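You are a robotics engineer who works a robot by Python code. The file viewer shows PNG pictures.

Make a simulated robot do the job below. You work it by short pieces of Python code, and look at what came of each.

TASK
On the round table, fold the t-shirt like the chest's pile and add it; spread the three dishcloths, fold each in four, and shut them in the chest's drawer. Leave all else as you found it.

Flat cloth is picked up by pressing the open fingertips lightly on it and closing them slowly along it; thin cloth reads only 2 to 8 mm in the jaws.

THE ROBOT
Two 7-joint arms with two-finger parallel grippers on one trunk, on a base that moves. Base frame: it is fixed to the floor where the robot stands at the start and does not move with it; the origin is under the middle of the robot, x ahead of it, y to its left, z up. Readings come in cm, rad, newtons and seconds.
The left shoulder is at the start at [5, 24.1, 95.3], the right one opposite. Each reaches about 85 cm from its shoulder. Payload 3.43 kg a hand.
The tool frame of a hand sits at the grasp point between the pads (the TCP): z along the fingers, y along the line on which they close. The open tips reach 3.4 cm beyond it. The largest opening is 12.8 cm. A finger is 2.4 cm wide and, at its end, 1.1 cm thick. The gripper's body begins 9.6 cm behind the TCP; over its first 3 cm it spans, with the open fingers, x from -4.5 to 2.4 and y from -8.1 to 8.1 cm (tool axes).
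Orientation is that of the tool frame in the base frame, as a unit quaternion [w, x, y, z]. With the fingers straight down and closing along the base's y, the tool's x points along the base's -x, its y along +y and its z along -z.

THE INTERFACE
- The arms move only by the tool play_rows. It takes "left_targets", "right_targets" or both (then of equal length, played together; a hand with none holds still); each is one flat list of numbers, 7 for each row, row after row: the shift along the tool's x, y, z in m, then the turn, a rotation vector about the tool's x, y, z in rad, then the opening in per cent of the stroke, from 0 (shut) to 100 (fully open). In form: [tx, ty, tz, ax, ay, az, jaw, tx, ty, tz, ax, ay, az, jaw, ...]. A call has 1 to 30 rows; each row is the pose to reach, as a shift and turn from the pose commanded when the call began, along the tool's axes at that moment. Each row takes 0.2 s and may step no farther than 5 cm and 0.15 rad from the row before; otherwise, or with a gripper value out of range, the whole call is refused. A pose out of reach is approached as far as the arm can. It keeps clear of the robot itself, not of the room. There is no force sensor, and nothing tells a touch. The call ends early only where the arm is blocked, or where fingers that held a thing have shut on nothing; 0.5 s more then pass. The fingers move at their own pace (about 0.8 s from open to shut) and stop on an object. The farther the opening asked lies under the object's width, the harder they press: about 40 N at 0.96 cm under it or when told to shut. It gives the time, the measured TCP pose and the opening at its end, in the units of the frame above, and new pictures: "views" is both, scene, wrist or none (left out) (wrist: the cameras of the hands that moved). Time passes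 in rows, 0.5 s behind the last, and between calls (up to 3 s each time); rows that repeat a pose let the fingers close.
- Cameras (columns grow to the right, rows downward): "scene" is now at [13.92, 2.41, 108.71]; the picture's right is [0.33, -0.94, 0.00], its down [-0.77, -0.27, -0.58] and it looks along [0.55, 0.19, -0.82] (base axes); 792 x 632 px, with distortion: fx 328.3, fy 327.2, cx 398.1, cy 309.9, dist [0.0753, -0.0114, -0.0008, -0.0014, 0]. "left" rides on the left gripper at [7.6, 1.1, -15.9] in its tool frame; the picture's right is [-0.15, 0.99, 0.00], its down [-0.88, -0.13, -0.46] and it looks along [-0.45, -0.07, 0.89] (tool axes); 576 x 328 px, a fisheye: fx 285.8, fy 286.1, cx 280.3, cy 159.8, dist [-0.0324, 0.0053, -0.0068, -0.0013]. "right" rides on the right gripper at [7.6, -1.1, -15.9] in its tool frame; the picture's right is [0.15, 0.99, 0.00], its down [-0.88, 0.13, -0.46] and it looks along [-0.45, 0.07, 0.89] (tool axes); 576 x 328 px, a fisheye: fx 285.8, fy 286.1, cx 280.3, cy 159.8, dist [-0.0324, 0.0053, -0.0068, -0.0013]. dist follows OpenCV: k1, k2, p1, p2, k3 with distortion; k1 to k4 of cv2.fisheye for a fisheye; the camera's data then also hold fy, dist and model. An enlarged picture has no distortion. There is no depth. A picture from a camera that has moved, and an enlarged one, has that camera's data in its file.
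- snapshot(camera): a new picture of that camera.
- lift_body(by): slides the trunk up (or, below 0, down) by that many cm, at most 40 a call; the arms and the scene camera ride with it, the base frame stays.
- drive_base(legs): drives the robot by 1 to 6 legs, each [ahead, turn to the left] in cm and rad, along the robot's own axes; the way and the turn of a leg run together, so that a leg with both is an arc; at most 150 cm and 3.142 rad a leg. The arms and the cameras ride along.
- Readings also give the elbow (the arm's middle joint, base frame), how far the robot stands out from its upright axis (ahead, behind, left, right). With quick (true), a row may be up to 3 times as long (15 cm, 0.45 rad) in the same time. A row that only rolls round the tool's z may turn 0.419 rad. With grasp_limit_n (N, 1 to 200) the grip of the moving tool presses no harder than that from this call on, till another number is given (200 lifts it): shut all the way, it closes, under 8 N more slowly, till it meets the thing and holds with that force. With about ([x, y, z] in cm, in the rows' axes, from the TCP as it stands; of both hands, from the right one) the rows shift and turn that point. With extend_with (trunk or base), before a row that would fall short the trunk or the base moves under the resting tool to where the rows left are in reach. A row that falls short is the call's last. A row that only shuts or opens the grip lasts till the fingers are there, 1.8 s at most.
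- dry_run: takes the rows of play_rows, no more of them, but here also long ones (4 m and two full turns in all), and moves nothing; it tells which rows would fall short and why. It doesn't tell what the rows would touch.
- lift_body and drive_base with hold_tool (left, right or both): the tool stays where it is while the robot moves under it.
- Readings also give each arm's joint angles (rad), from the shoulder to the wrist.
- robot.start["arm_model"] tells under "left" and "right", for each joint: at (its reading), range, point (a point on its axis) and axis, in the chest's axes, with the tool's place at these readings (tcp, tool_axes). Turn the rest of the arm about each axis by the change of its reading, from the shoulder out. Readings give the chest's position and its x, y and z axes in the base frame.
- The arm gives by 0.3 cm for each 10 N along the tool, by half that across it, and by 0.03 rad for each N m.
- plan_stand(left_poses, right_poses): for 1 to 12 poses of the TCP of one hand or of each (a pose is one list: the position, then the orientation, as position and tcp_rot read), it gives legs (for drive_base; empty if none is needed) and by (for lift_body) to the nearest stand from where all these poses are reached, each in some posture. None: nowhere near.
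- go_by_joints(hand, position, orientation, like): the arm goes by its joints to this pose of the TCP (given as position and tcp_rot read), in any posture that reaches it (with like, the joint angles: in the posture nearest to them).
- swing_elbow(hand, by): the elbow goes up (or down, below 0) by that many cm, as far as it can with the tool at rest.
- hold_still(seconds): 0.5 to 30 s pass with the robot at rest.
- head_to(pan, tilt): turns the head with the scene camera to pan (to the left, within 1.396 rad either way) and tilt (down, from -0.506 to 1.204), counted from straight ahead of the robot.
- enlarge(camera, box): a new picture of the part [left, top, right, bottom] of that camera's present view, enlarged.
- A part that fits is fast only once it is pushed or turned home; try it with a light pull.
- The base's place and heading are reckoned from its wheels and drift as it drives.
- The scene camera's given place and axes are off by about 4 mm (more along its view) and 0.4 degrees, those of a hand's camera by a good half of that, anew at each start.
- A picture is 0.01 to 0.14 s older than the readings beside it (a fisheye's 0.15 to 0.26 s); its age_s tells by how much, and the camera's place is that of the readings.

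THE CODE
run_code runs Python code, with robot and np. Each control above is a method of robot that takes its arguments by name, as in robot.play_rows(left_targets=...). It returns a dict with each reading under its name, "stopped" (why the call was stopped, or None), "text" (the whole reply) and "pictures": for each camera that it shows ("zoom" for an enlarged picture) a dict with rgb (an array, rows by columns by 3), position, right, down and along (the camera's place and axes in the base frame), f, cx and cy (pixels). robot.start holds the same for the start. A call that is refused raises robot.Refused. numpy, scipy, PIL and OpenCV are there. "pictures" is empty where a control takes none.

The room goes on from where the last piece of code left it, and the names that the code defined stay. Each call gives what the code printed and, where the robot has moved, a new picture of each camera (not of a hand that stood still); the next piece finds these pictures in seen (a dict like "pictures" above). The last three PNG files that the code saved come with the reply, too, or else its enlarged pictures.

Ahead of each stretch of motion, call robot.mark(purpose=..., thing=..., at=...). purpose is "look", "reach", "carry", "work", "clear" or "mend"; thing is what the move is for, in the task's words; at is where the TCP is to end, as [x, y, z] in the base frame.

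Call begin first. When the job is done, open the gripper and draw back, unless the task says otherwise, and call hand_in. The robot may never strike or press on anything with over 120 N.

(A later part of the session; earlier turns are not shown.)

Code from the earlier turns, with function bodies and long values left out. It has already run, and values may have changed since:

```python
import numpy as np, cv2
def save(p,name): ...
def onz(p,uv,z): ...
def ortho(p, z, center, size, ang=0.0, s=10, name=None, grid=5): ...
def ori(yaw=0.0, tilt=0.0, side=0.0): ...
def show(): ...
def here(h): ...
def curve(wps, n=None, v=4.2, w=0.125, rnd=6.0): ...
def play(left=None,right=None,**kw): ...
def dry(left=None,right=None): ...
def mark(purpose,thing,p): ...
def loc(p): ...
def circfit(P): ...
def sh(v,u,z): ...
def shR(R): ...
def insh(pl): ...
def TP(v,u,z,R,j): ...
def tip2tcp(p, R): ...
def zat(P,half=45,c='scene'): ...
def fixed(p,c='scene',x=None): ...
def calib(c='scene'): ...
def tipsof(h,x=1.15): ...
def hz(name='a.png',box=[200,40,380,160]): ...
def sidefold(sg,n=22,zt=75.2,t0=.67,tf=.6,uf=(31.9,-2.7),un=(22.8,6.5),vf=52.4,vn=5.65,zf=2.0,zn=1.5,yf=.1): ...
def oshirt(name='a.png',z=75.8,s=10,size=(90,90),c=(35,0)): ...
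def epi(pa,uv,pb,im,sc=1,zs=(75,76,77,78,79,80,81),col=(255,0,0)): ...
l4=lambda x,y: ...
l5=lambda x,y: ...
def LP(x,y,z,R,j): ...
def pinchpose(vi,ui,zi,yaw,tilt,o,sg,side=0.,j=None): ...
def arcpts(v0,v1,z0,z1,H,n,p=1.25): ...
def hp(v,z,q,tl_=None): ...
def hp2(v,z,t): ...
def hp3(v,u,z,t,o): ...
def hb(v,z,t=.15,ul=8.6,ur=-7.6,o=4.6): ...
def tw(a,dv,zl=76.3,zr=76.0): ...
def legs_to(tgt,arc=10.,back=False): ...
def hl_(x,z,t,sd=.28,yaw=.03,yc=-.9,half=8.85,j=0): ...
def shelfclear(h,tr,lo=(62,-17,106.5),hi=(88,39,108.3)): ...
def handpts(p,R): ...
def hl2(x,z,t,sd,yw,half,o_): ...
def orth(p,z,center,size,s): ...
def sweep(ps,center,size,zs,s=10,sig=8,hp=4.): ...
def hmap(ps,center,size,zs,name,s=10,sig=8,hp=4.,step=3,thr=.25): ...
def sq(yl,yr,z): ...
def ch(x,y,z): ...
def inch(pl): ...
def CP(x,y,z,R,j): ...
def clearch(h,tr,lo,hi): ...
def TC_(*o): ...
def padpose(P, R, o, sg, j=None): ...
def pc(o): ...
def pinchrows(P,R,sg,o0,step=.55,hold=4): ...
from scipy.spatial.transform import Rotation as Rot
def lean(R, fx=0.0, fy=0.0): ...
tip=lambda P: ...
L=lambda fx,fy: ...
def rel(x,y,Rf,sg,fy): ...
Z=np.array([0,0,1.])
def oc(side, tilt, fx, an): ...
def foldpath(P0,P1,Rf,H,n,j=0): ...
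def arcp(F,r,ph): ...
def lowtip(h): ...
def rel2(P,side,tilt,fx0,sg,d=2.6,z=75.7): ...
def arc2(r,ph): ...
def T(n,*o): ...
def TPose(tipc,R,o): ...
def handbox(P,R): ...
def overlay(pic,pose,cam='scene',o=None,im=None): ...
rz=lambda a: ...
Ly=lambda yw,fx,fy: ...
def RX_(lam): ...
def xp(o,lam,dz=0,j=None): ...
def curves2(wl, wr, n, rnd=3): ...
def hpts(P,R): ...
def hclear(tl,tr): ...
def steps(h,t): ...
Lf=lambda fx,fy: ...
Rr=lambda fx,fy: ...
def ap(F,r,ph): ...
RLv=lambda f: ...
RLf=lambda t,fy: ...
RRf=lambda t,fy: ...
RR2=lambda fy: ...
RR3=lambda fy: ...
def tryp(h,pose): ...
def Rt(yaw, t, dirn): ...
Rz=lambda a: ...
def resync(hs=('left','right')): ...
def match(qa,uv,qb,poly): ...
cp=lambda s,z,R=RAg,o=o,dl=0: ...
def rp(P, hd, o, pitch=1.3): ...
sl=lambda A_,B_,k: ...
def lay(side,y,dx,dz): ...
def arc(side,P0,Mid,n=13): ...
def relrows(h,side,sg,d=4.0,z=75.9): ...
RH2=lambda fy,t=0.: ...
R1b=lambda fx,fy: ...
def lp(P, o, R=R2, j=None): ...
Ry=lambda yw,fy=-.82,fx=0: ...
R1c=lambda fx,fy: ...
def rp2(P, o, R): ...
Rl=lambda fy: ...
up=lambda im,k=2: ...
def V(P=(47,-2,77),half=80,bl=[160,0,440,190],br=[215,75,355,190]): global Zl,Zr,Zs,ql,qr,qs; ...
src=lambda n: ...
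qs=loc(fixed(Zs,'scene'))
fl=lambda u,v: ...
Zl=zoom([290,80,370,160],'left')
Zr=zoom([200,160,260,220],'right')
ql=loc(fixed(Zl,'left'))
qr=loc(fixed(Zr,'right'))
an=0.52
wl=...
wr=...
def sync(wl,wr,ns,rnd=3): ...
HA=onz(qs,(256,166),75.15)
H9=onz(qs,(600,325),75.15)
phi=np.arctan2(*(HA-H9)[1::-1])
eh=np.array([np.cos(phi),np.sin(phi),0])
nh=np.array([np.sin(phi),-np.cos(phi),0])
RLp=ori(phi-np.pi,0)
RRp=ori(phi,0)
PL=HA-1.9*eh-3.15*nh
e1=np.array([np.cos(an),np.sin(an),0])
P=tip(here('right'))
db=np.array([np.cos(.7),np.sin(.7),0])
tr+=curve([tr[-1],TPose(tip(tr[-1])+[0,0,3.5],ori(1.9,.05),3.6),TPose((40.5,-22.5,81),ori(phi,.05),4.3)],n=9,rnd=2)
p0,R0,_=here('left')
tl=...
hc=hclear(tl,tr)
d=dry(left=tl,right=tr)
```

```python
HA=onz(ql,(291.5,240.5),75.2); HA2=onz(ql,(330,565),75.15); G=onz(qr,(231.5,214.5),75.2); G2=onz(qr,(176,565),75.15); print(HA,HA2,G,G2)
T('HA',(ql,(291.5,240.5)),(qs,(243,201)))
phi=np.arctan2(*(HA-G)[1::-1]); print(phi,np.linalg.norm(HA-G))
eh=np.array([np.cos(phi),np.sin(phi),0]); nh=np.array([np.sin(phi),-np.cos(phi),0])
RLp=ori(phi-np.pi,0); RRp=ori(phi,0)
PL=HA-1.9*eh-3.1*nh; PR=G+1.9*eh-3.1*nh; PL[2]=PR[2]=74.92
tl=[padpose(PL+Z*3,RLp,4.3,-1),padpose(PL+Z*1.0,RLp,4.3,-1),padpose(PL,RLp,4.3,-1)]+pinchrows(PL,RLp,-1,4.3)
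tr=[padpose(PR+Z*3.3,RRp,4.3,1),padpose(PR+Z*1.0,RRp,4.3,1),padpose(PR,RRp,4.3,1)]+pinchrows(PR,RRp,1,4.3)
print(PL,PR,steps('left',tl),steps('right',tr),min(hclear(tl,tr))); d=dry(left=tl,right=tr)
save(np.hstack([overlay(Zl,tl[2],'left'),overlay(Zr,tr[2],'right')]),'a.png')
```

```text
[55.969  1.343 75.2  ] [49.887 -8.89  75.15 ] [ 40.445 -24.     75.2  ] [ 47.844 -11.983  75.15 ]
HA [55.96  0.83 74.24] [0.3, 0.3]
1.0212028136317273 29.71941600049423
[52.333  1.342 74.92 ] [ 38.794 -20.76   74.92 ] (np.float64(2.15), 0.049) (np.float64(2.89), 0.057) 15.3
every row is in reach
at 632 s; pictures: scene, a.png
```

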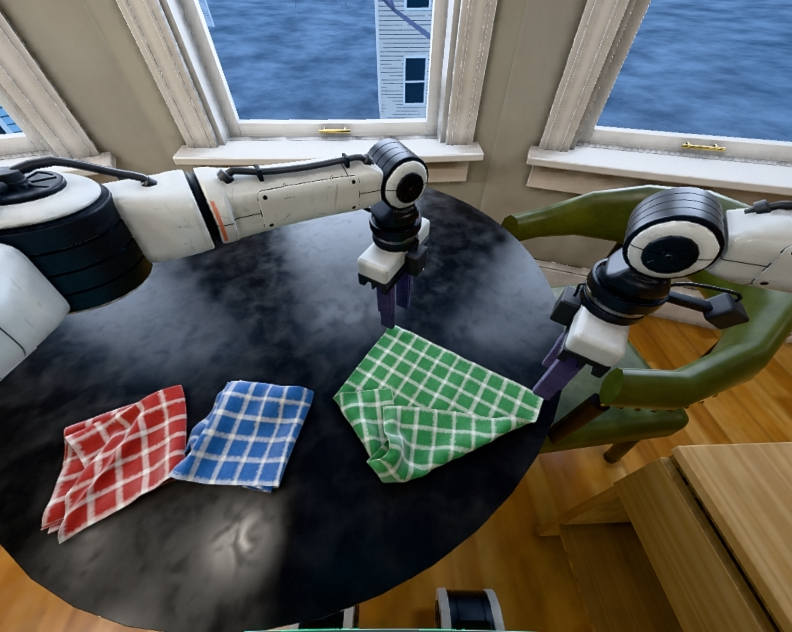

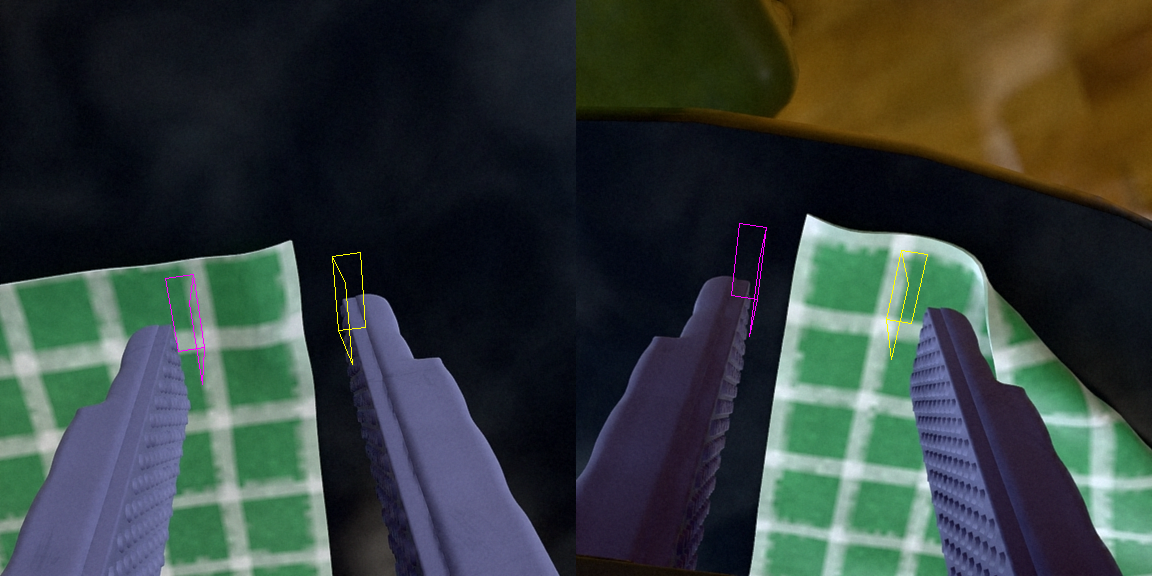

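```python
PL=PL-.2*eh; PR=PR+.2*eh
tl=[padpose(PL+Z*3,RLp,4.3,-1),padpose(PL+Z*1.0,RLp,4.3,-1),padpose(PL,RLp,4.3,-1)]+pinchrows(PL,RLp,-1,4.3)
tr=[padpose(PR+Z*3.3,RRp,4.3,1),padpose(PR+Z*1.0,RRp,4.3,1),padpose(PR,RRp,4.3,1)]+pinchrows(PR,RRp,1,4.3)
mark('work','green dishcloth corners',tl[-1][0]); r=play(left=tl,right=tr); show()
Zl,Zr=hz('a.png',[220,60,350,190])
```

```text
left loc [52.384  1.038 78.54 ] err [ 0.07  -0.081  0.22 ] rerr 0.007 open 0.23 q [1.403, 0.105, -1.653, 1.115, 1.457, -1.408, -1.094] elb [ 35.245  25.305 107.1  ]
right loc [ 38.913 -20.469  78.57 ] err [-0.071  0.173  0.25 ] rerr 0.009 open 0.23 q [1.36, 0.876, -1.67, 2.016, 1.33, -1.395, 0.155] elb [ 25.508 -46.807 107.8  ]
t 634.9 rob [ 5.81  35.4    1.162] chest z 112.5 out [60.0, 28.0, 32.0, 53.0]
at 635 s; pictures: scene, right, left, a.png
```

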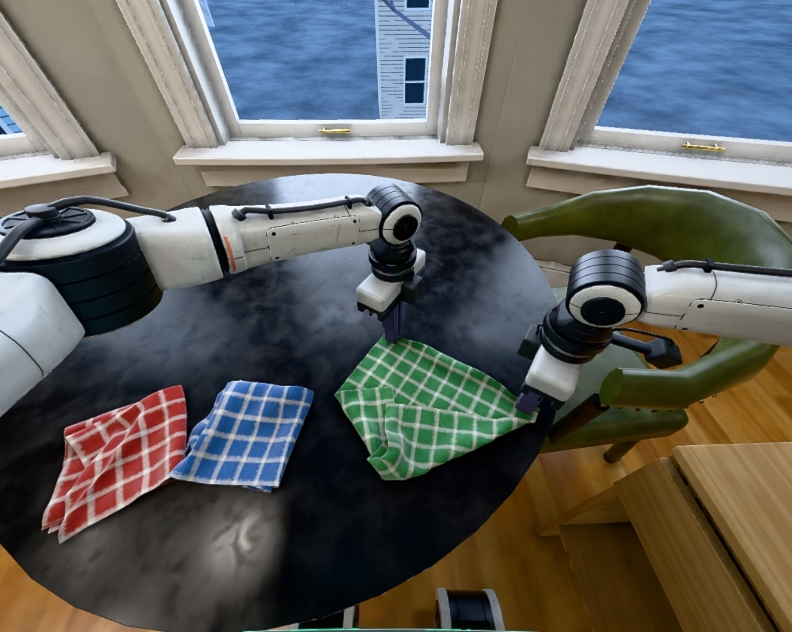

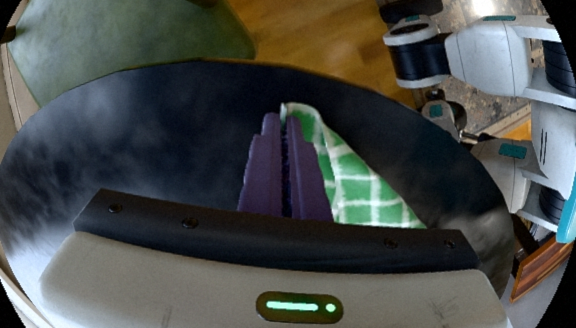

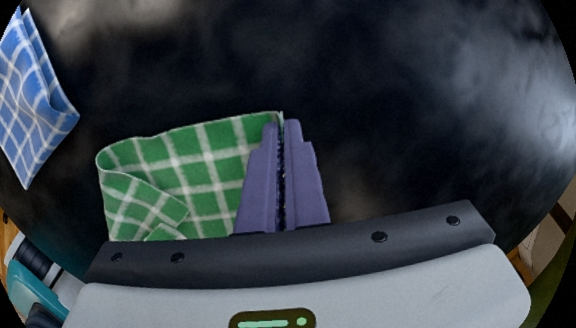

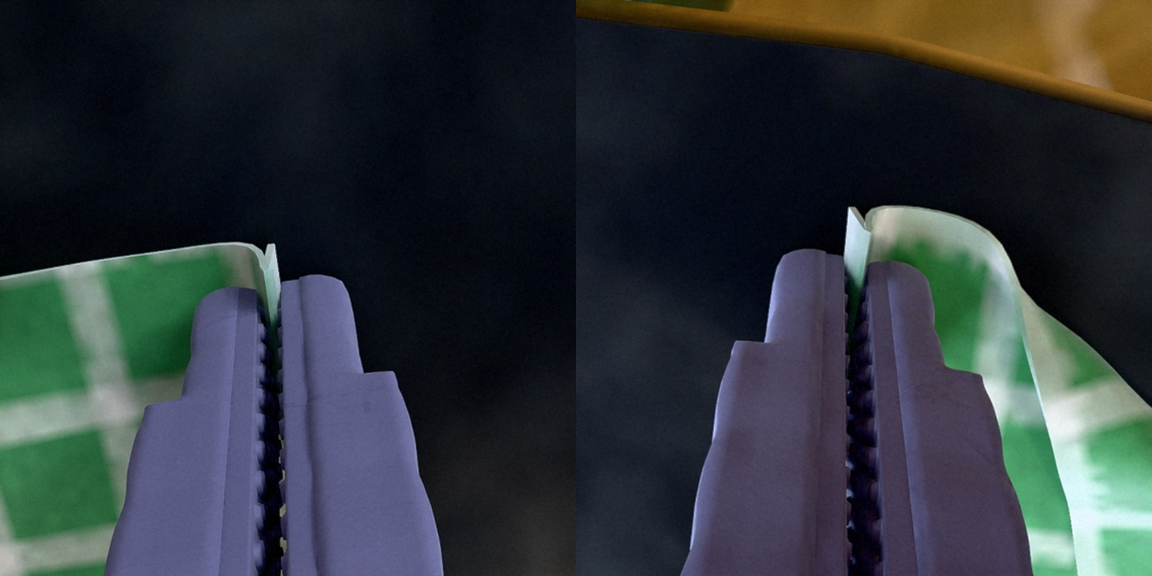

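```python
yl,yr=7.6,-17.5
wl=[here('left'),TPose((55,3.5,87),oc(1,.04,.1,-.4),0),TPose((61.5,6.3,99.5),oc(1,.08,.3,-.15),0),TPose((68.5,yl,105.8),oc(1,.08,.5,0),0)]
wr=[here('right'),TPose((45,-19.5,87),oc(-1,.04,.1,-.4),0),TPose((57.8,-18.5,99.5),oc(-1,.08,.3,-.15),0),TPose((68.5,yr,105.8),oc(-1,.08,.5,0),0)]
tl,tr=sync(wl,wr,[5,6,5])
hc=hclear(tl,tr); print(steps('left',tl),steps('right',tr),min(hc)); d=dry(left=tl,right=tr)
print([round(float(np.linalg.norm(tip(a)-tip(b))),1) for a,b in zip(tl,tr)])
if min(hc)>=2.5 and 'every row' in d['text']:
    mark('work','green dishcloth',tl[-1][0]); r=play(left=tl,right=tr); show()
    Zs=zat((68,-5,92),110); save(Zs['rgb'],'z.png')
```

```text
(np.float64(2.52), 0.053) (np.float64(2.89), 0.055) 15.0
every row is in reach
[25.4, 25.3, 25.2, 25.1, 25.0, 25.0, 24.9, 24.9, 24.9, 25.0, 25.0, 25.0, 25.0, 25.0, 25.0, 25.1]
left loc [ 66.819   7.891 108.87 ] err [-0.056  0.019  0.096] rerr 0.006 open 0.23 q [1.829, 0.23, -1.442, 1.007, 1.386, -1.449, -0.808] elb [ 34.249  29.113 120.6  ]
right loc [ 66.807 -17.866 108.76 ] err [-0.068 -0.094 -0.014] rerr 0.010 open 0.23 q [1.812, 0.457, -1.419, 1.119, 1.403, -1.459, -0.916] elb [ 32.456 -36.18  119.7  ]
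t 638.7 rob [ 5.8   35.4    1.162] chest z 112.52 out [70.0, 28.0, 36.0, 43.0]
at 639 s; pictures: scene, right, left, z.png
```

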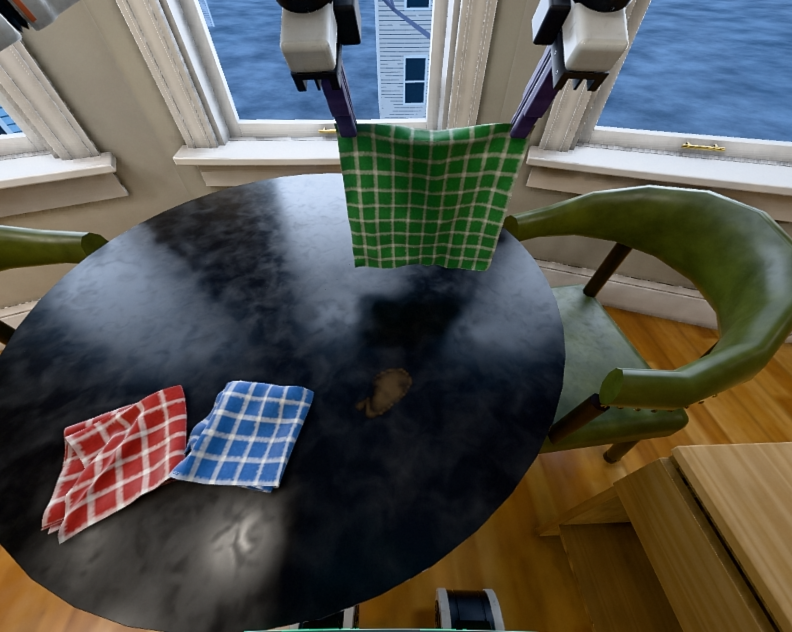

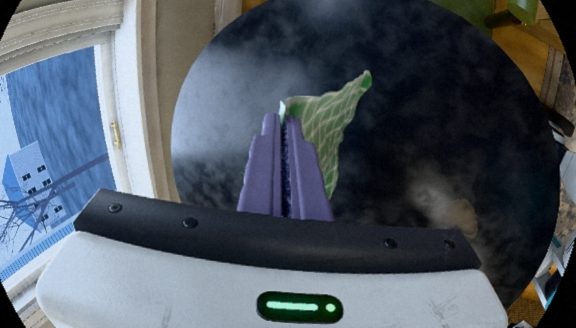

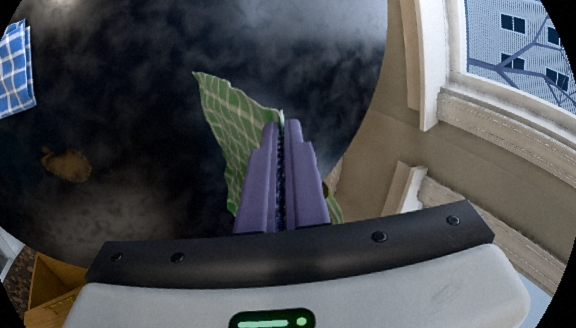

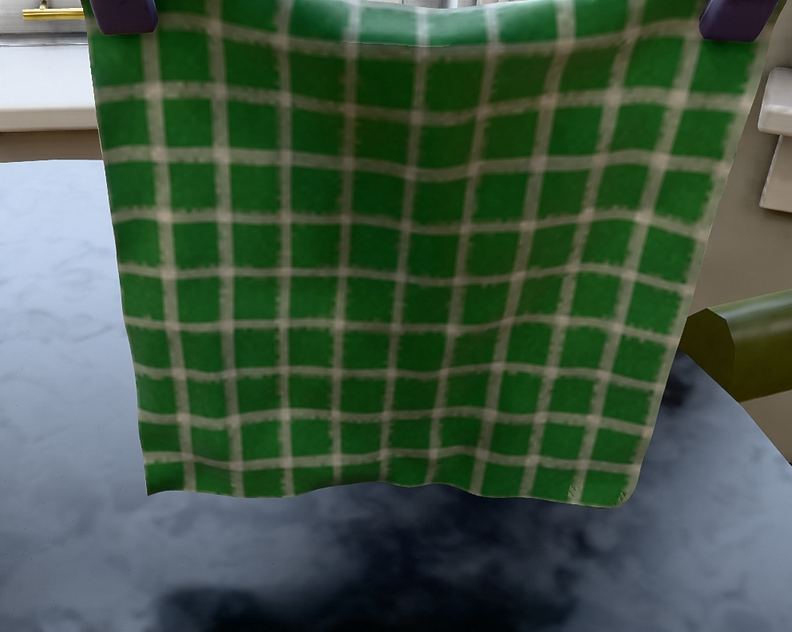

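```python
def lay(side,y):
    pts=[(63.5,100.0,.5),(52,89.0,.42),(39.0,77.3,.3),(35.4,75.95,.25)]
    return [TPose((x,y,z+.15),oc(side,.06,fx,0),0) for x,z,fx in pts]
wl=[here('left')]+lay(1,yl); wr=[here('right')]+lay(-1,yr)
tl=curve(wl,n=17,v=1e4,w=1e4,rnd=3); tr=curve(wr,n=17,v=1e4,w=1e4,rnd=3)
print(steps('left',tl),steps('right',tr)); d=dry(left=tl,right=tr)
if 'every row' in d['text']:
    mark('work','green dishcloth',tl[-1][0]); r=play(left=tl,right=tr); show()
    Zs=zat((47,-5,76),130); save(Zs['rgb'],'z.png')
    Zl,Zr=hz('h.png',[170,30,410,230])
```

```text
(np.float64(4.02), 0.024) (np.float64(4.02), 0.024)
every row is in reach
left loc [34.536  7.823 79.42 ] err [-0.024  0.019  0.032] rerr 0.006 open 0.23 q [1.386, 0.562, -1.785, 2.25, 0.99, -1.414, 0.185] elb [ 31.428  38.898 107.   ]
right loc [ 34.416 -17.534  79.44 ] err [-0.144  0.17   0.052] rerr 0.003 open 0.23 q [1.323, 0.942, -1.737, 2.374, 0.956, -1.347, -0.063] elb [ 23.692 -48.15  107.3  ]
t 644.0 rob [ 5.8   35.4    1.162] chest z 112.46 out [39.0, 28.0, 45.0, 54.0]
at 644 s; pictures: scene, right, left, z.png, h.png
```

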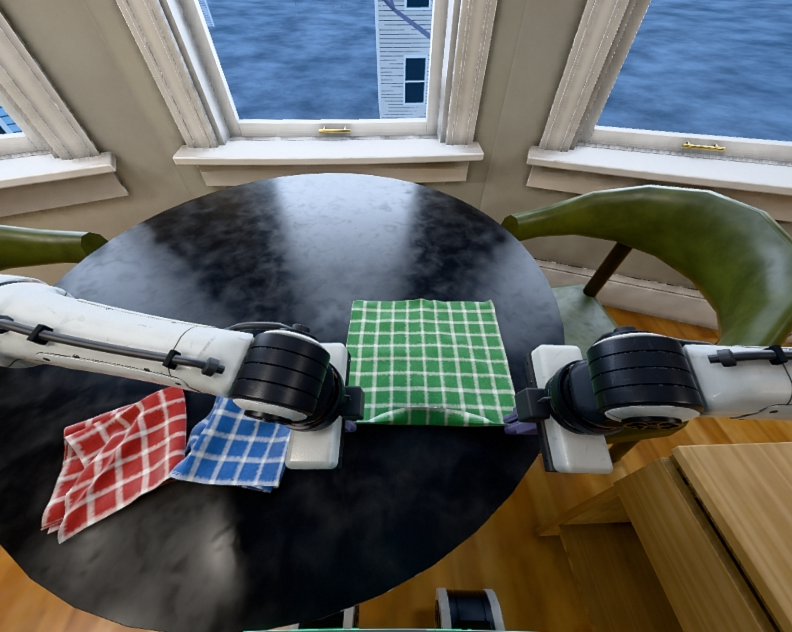

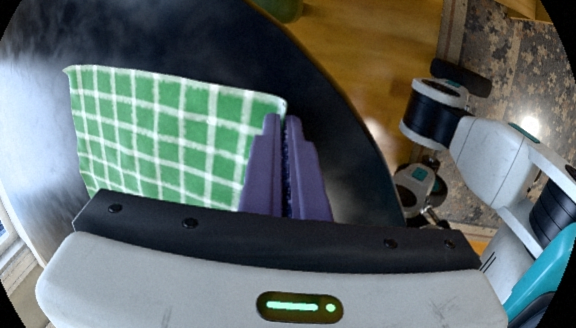

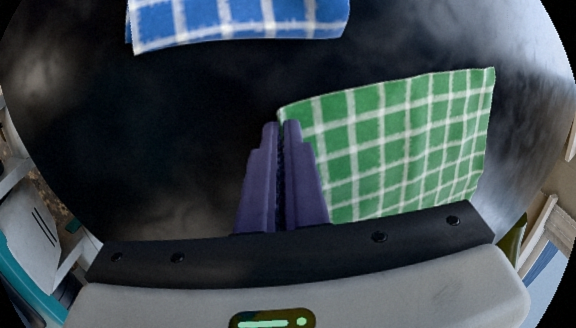

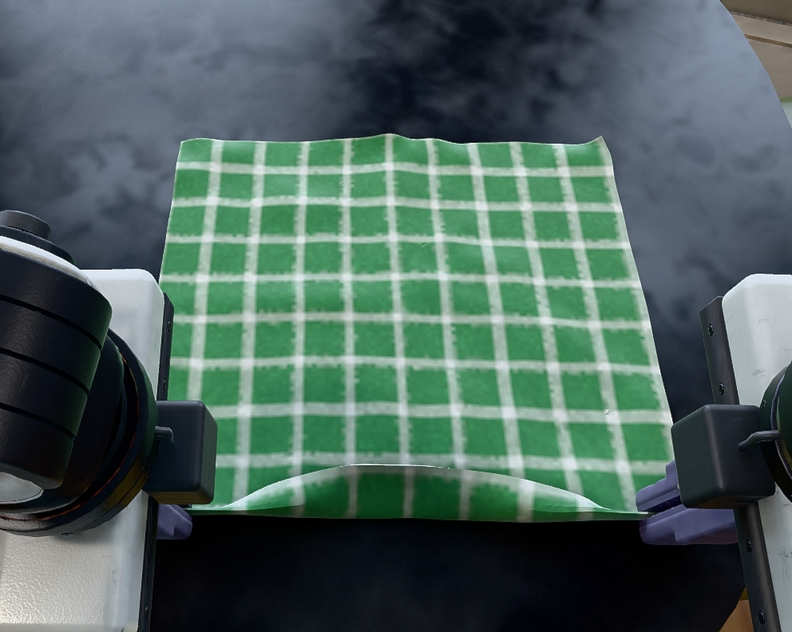

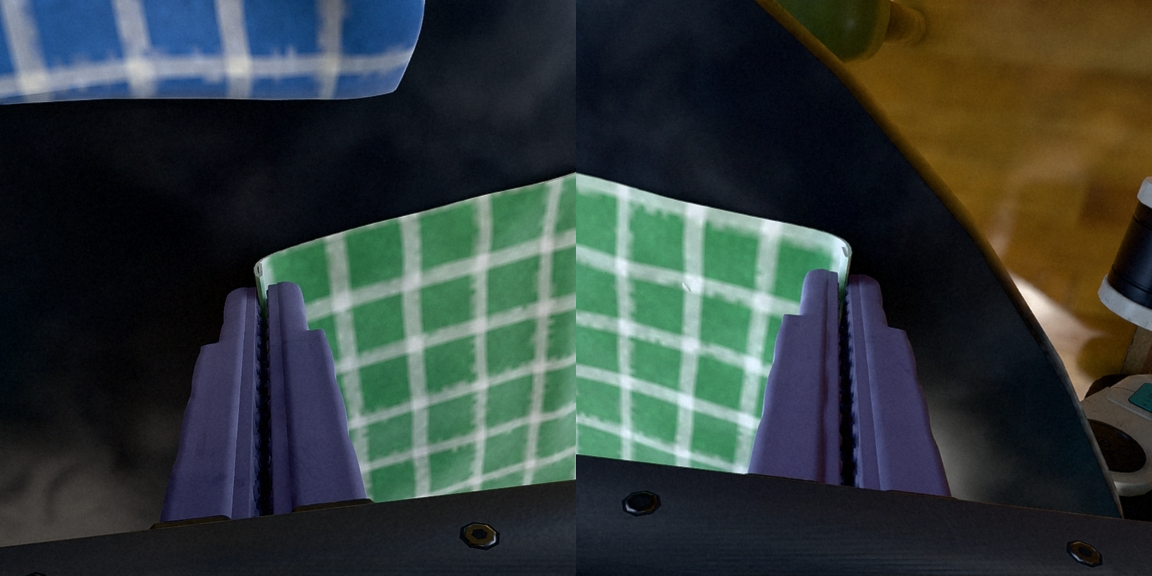

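```python
an=0.; e1=np.array([1.,0,0]); e2=np.array([0,1.,0])
tl=relrows('left',1,1,d=4.4,z=75.65); tr=relrows('right',-1,-1,d=4.4,z=75.65)
tl=[(p,sl(R,oc(1,.03,0,0),.3),j) for p,R,j in tl[:0]]+tl
tl.append(TPose(tip(tl[-1])+[0,.3,2.2],oc(1,.05,0,0),3.5)); tr.append(TPose(tip(tr[-1])+[0,-.3,2.2],oc(-1,.05,0,0),3.5))
print(steps('left',tl),steps('right',tr)); d=dry(left=tl,right=tr)
if 'every row' in d['text']:
    mark('clear','green dishcloth',tl[-1][0]); r=play(left=tl,right=tr); show()
    Zs=zat((45,-5,76),140); save(Zs['rgb'],'z.png'); qs=loc(fixed(Zs,'scene'))
    Zl,Zr=hz('h.png',[170,30,410,230])
```

```text
(np.float64(2.23), 0.13) (np.float64(2.23), 0.13)
every row is in reach
left loc [29.49   7.849 81.26 ] err [-0.01   0.009 -0.02 ] rerr 0.005 open 3.5 q [1.393, 0.562, -1.689, 2.25, 1.309, -1.456, 0.136] elb [ 31.467  38.806 107.4  ]
right loc [ 29.371 -17.562  81.32 ] err [-0.129  0.178  0.04 ] rerr 0.009 open 3.52 q [1.384, 0.941, -1.689, 2.377, 1.307, -1.415, -0.108] elb [ 24.099 -48.083 108.6  ]
t 646.0 rob [ 5.8   35.4    1.162] chest z 112.5 out [38.0, 28.0, 45.0, 54.0]
at 646 s; pictures: scene, right, left, z.png, h.png
```

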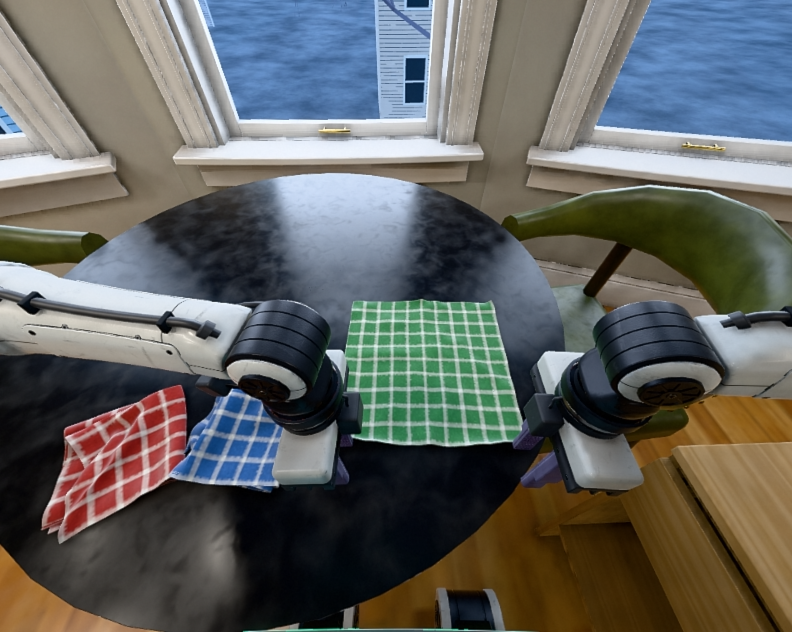

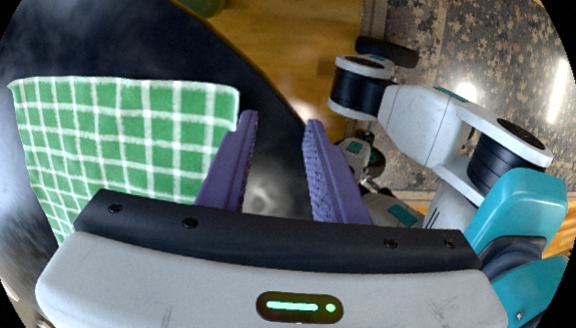

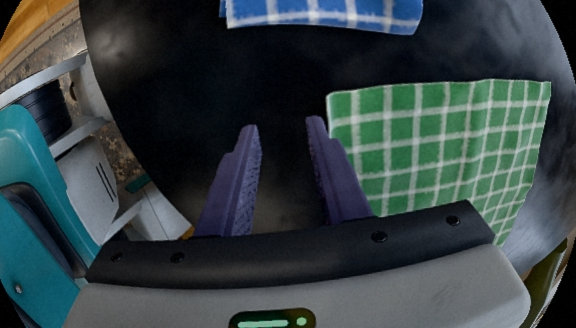

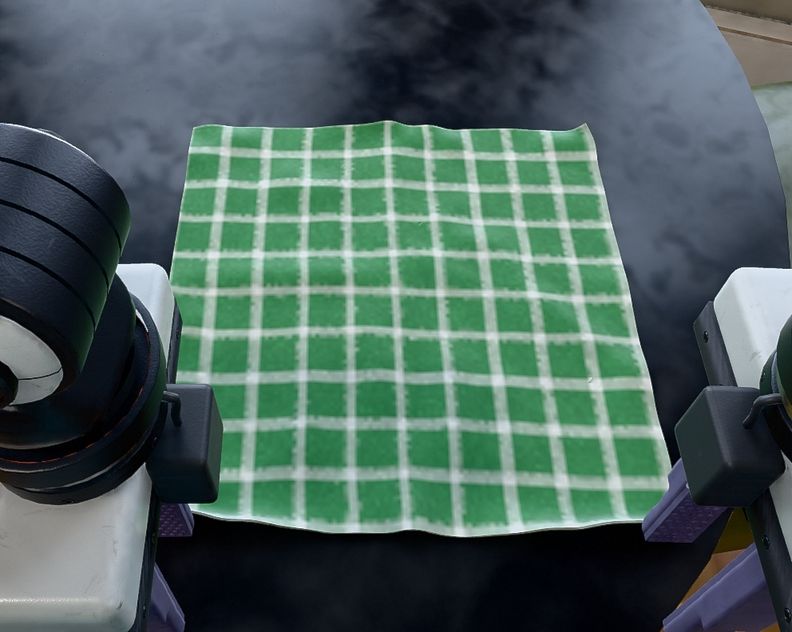

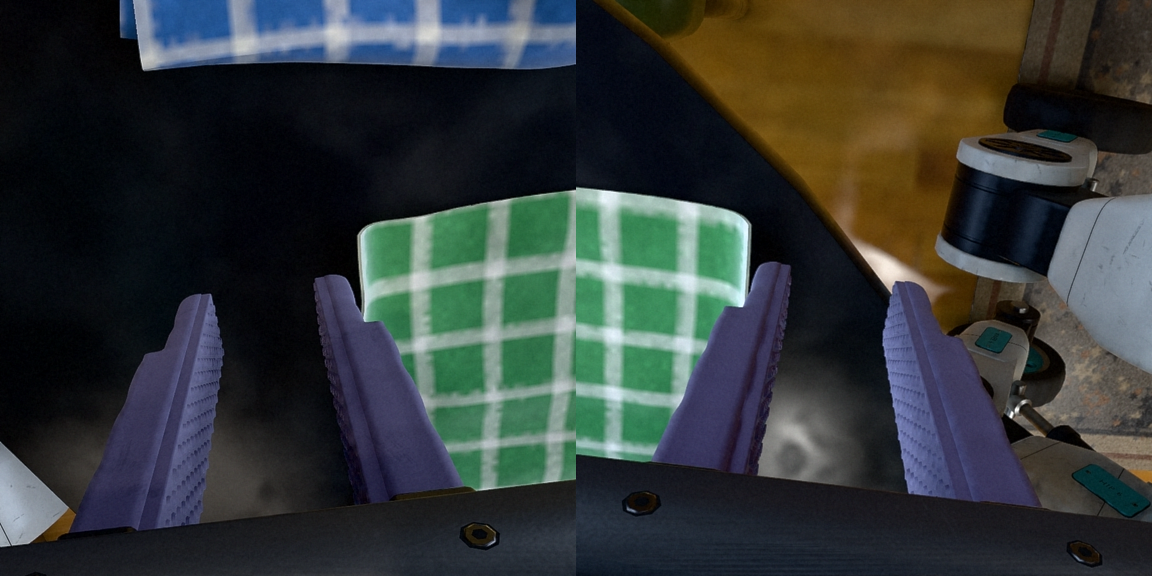

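```python
FL=onz(qs,(192,127),75.15); FR=onz(qs,(588,127),75.3); print(FL,FR,onz(qs,(352,533),75.15),onz(qs,(177,290),75.15),onz(qs,(631,298),75.15))
tl=curve([here('left'),TPose((33,8.3,81),oc(1,.08,.05,0),4.2),TPose((45,8.5,82.5),oc(1,.1,.1,0),4.3),TPose((FL[0]-1.2,FL[1]-1.9,79.5),oc(1,.04,.06,0),4.3)],n=9,rnd=3)
tr=curve([here('right'),TPose((33,-18,81),oc(-1,.08,.05,0),4.2),TPose((45,-18.3,82.5),oc(-1,.1,.1,0),4.3),TPose((FR[0]-1.2,FR[1]+1.9,79.5),oc(-1,.04,.06,0),4.3)],n=9,rnd=3)
print(steps('left',tl),steps('right',tr)); d=dry(left=tl,right=tr)
if 'every row' in d['text'] and max(steps('left',tl)[0],steps('right',tr)[0])<4.95:
    mark('reach','green dishcloth far corners',tl[-1][0]); r=play(left=tl,right=tr); show()
    V((46,-5,76),140,bl=[200,30,380,210],br=[200,30,380,210])
```

```text
[61.75   9.653 75.15 ] [ 61.878 -19.554  75.3  ] [32.502 -1.694 75.15 ] [47.621  9.247 75.15 ] [ 47.257 -19.67   75.15 ]
(np.float64(4.03), 0.036) (np.float64(4.03), 0.036)
every row is in reach
left loc [60.323  7.867 82.94 ] err [-0.023 -0.022  0.049] rerr 0.005 open 4.21 q [1.463, 0.173, -1.574, 0.899, 1.494, -1.415, -0.843] elb [ 35.36   27.306 109.1  ]
right loc [ 60.348 -17.7    82.9  ] err [-0.126  0.09   0.009] rerr 0.010 open 4.23 q [1.464, 0.408, -1.578, 1.035, 1.515, -1.407, -0.937] elb [ 33.662 -34.687 109.3  ]
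t 648.3 rob [ 5.8   35.4    1.162] chest z 112.49 out [67.0, 28.0, 34.0, 41.0]
at 648 s; pictures: scene, right, left, a.png, b.png, c.png
```

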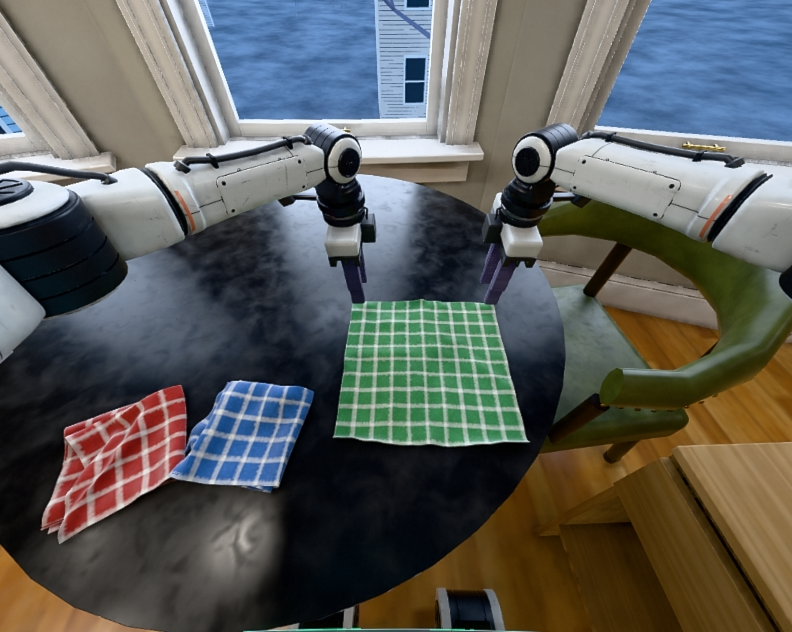

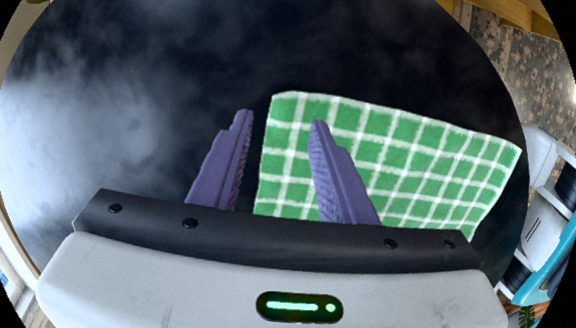

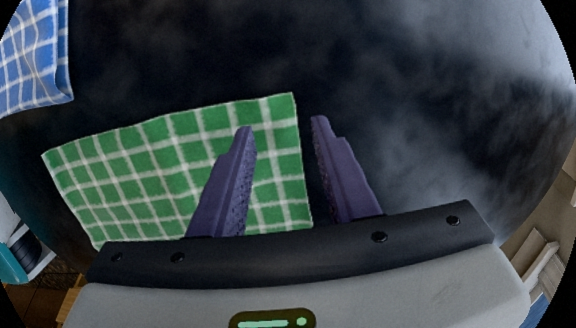

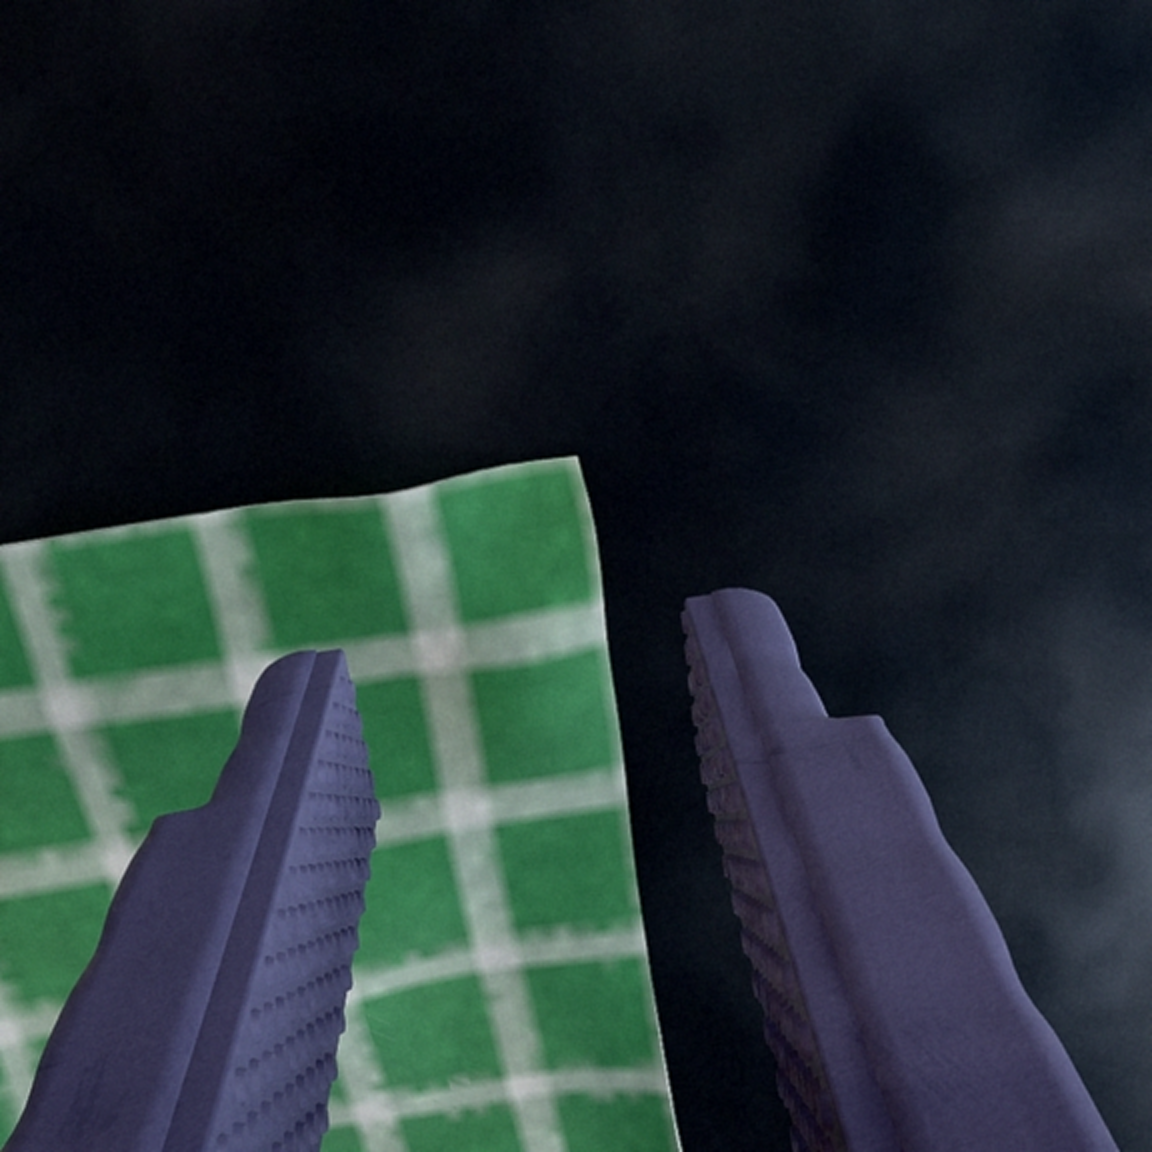

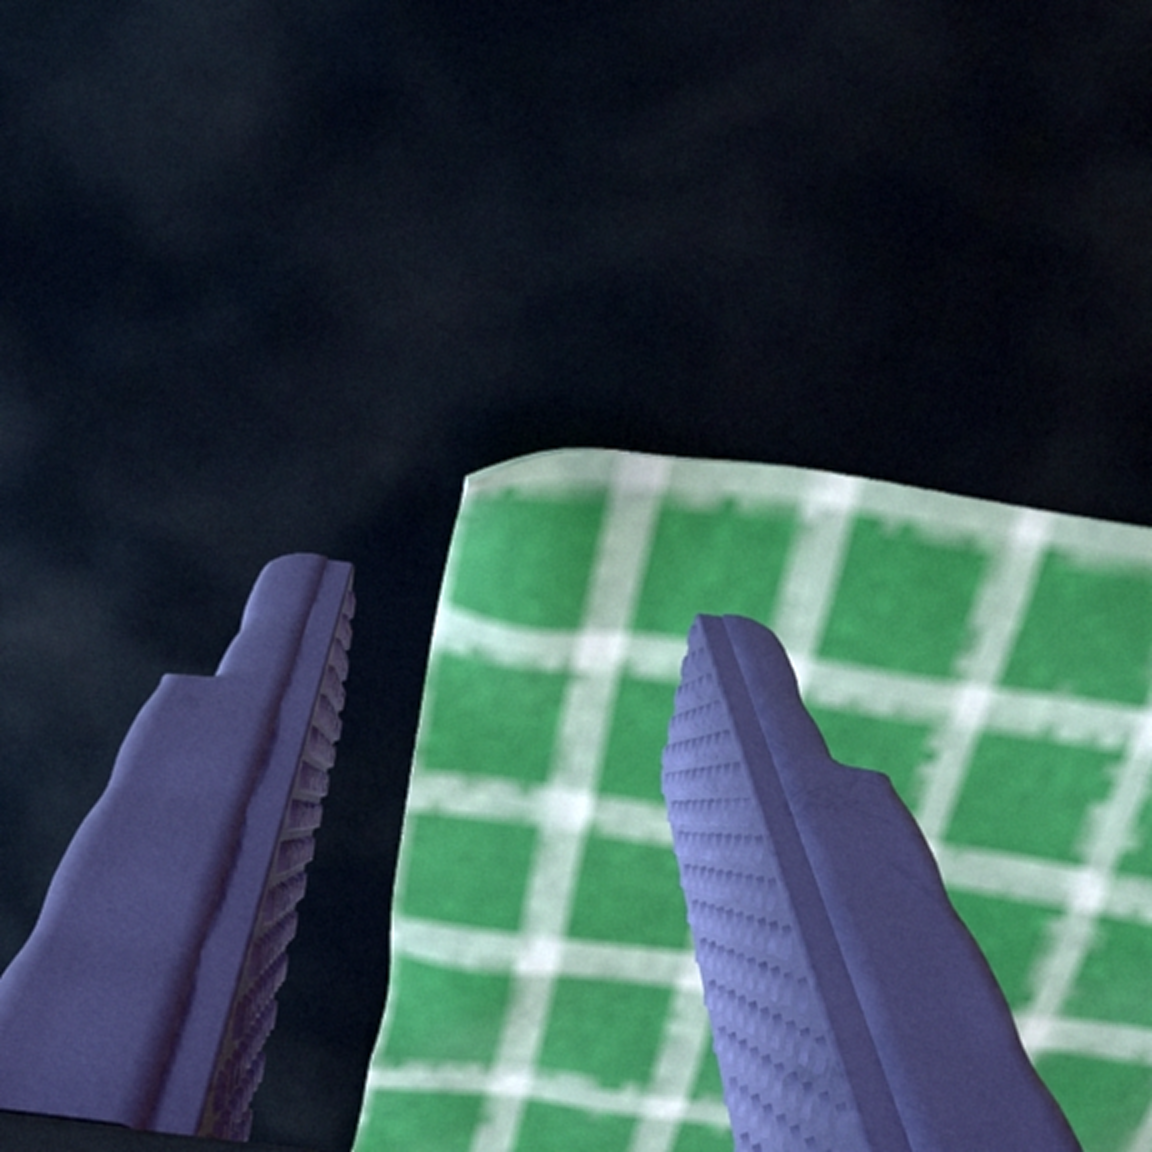

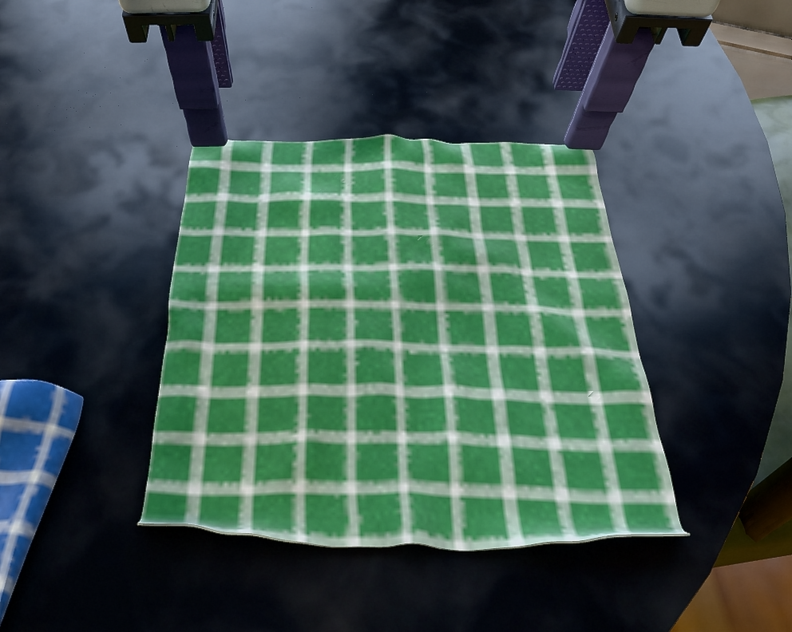

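```python
FL=onz(ql,(289,228),75.15); FL2=onz(ql,(322,470),75.15); FR=onz(qr,(233,232),75.5); FR2=onz(qr,(203,400),75.2); print(FL,FL2,FR,FR2)
ML,MR=onz(qs,(170,303),75.2),onz(qs,(632,312),75.2); NL,NR=onz(qs,(140,525),76.0),onz(qs,(688,536),76.0); print(ML,MR,NL,NR)
an=-0.012; e1=np.array([np.cos(an),np.sin(an),0]); e2=np.array([-np.sin(an),np.cos(an),0])
RL1=oc(1,0.02,0.02,an); RR1=oc(-1,0.02,0.02,an)
PL=np.array([FL[0],FL[1],74.92])-3.1*e1-1.95*e2; PR=np.array([FR2[0],FR[1],74.92])-3.1*e1+2.0*e2
tl=[padpose(PL+Z*2.6,RL1,4.3,-1),padpose(PL+Z*.9,RL1,4.3,-1),padpose(PL,RL1,4.3,-1)]+pinchrows(PL,RL1,-1,4.3)
tr=[padpose(PR+Z*2.6,RR1,4.3,1),padpose(PR+Z*.9,RR1,4.3,1),padpose(PR,RR1,4.3,1)]+pinchrows(PR,RR1,1,4.3)
print(PL,PR,steps('left',tl),steps('right',tr)); d=dry(left=tl,right=tr)
im=np.hstack([overlay(Zl,tl[2],'left'),overlay(Zr,tr[2],'right')])
if 'every row' in d['text'] and abs(PL[0]-58.6)<.7 and abs(PR[0]-58.5)<.8:
    mark('work','green dishcloth far corners',tl[-1][0]); r=play(left=tl,right=tr); show()
    Zl,Zr=hz('h.png',[220,60,350,190])
save(im,'a.png')
```

```text
[61.897  9.585 75.15 ] [61.932  1.145 75.15 ] [ 61.59  -18.997  75.5  ] [ 61.868 -13.255  75.2  ]
[47.639  9.709 75.2  ] [ 47.209 -19.71   75.2  ] [33.252  9.597 76.   ] [ 32.883 -19.425  76.   ]
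[58.774  7.672 74.92 ] [ 58.792 -16.96   74.92 ] (np.float64(2.0), 0.046) (np.float64(2.14), 0.047)
every row is in reach
left loc [58.858  7.527 78.58 ] err [ 0.054 -0.06   0.236] rerr 0.007 open 0.23 q [1.403, 0.145, -1.63, 0.876, 1.492, -1.37, -0.843] elb [ 35.179  26.464 107.3  ]
right loc [ 58.76  -16.775  78.6  ] err [-0.065  0.1    0.256] rerr 0.008 open 0.25 q [1.398, 0.38, -1.611, 1.031, 1.491, -1.365, -0.894] elb [ 33.747 -33.877 107.5  ]
t 650.9 rob [ 5.8   35.4    1.162] chest z 112.63 out [66.0, 28.0, 33.0, 40.0]
at 651 s; pictures: scene, right, left, h.png, a.png
```

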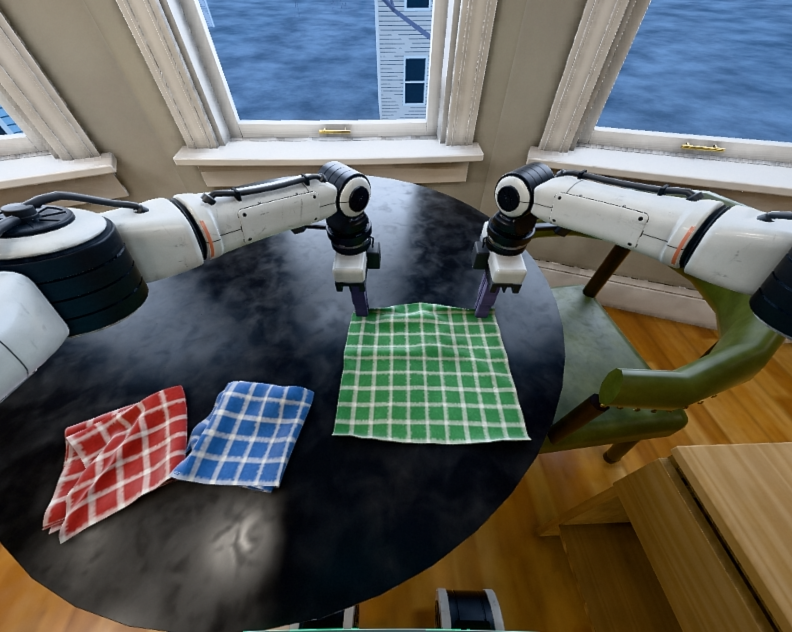

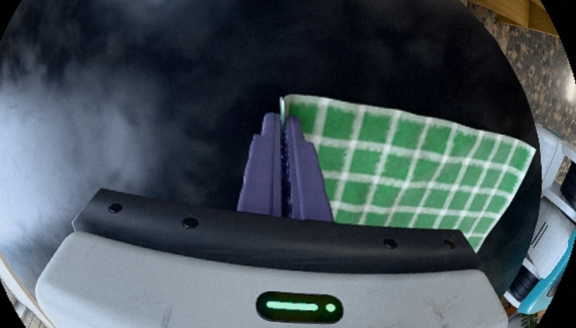

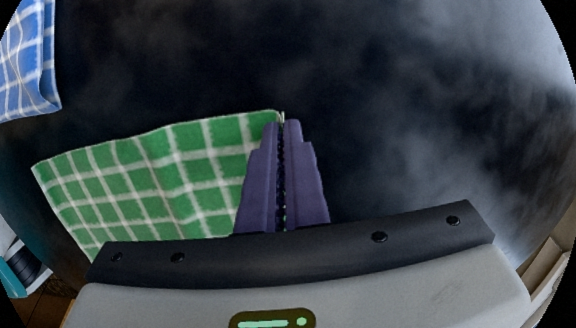

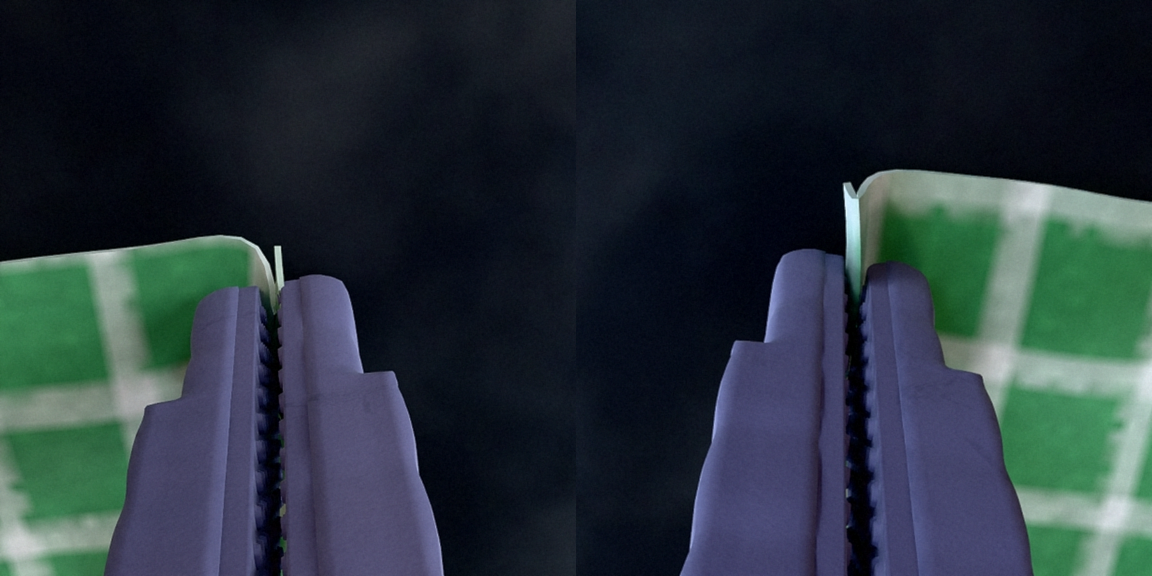

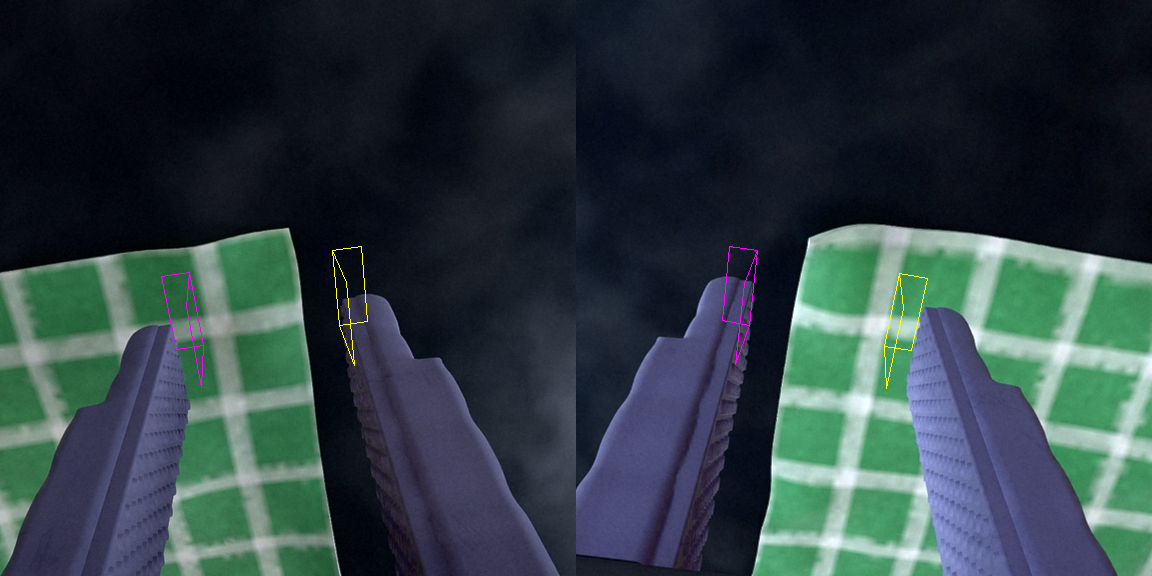

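```python
Zs=zat((46,-5,76),140); qs=loc(fixed(Zs,'scene')); ortho(qs,75.15,(46,-5),(40,40),0,19,'o.png',5)
tl=arc(1,tip(here('left')),np.array([47.8,9.7,75.2])); tr=arc(-1,tip(here('right')),np.array([47.7,-19.7,75.2]))
print(steps('left',tl),steps('right',tr)); d=dry(left=tl,right=tr)
```

```text
11.097034997104982 [36.8  7.7 76.2]
11.158187520420968 [ 36.7 -16.4  76.2]
(np.float64(3.31), 0.046) (np.float64(3.33), 0.046)
every row is in reach
at 651 s; pictures: scene, o.png
```

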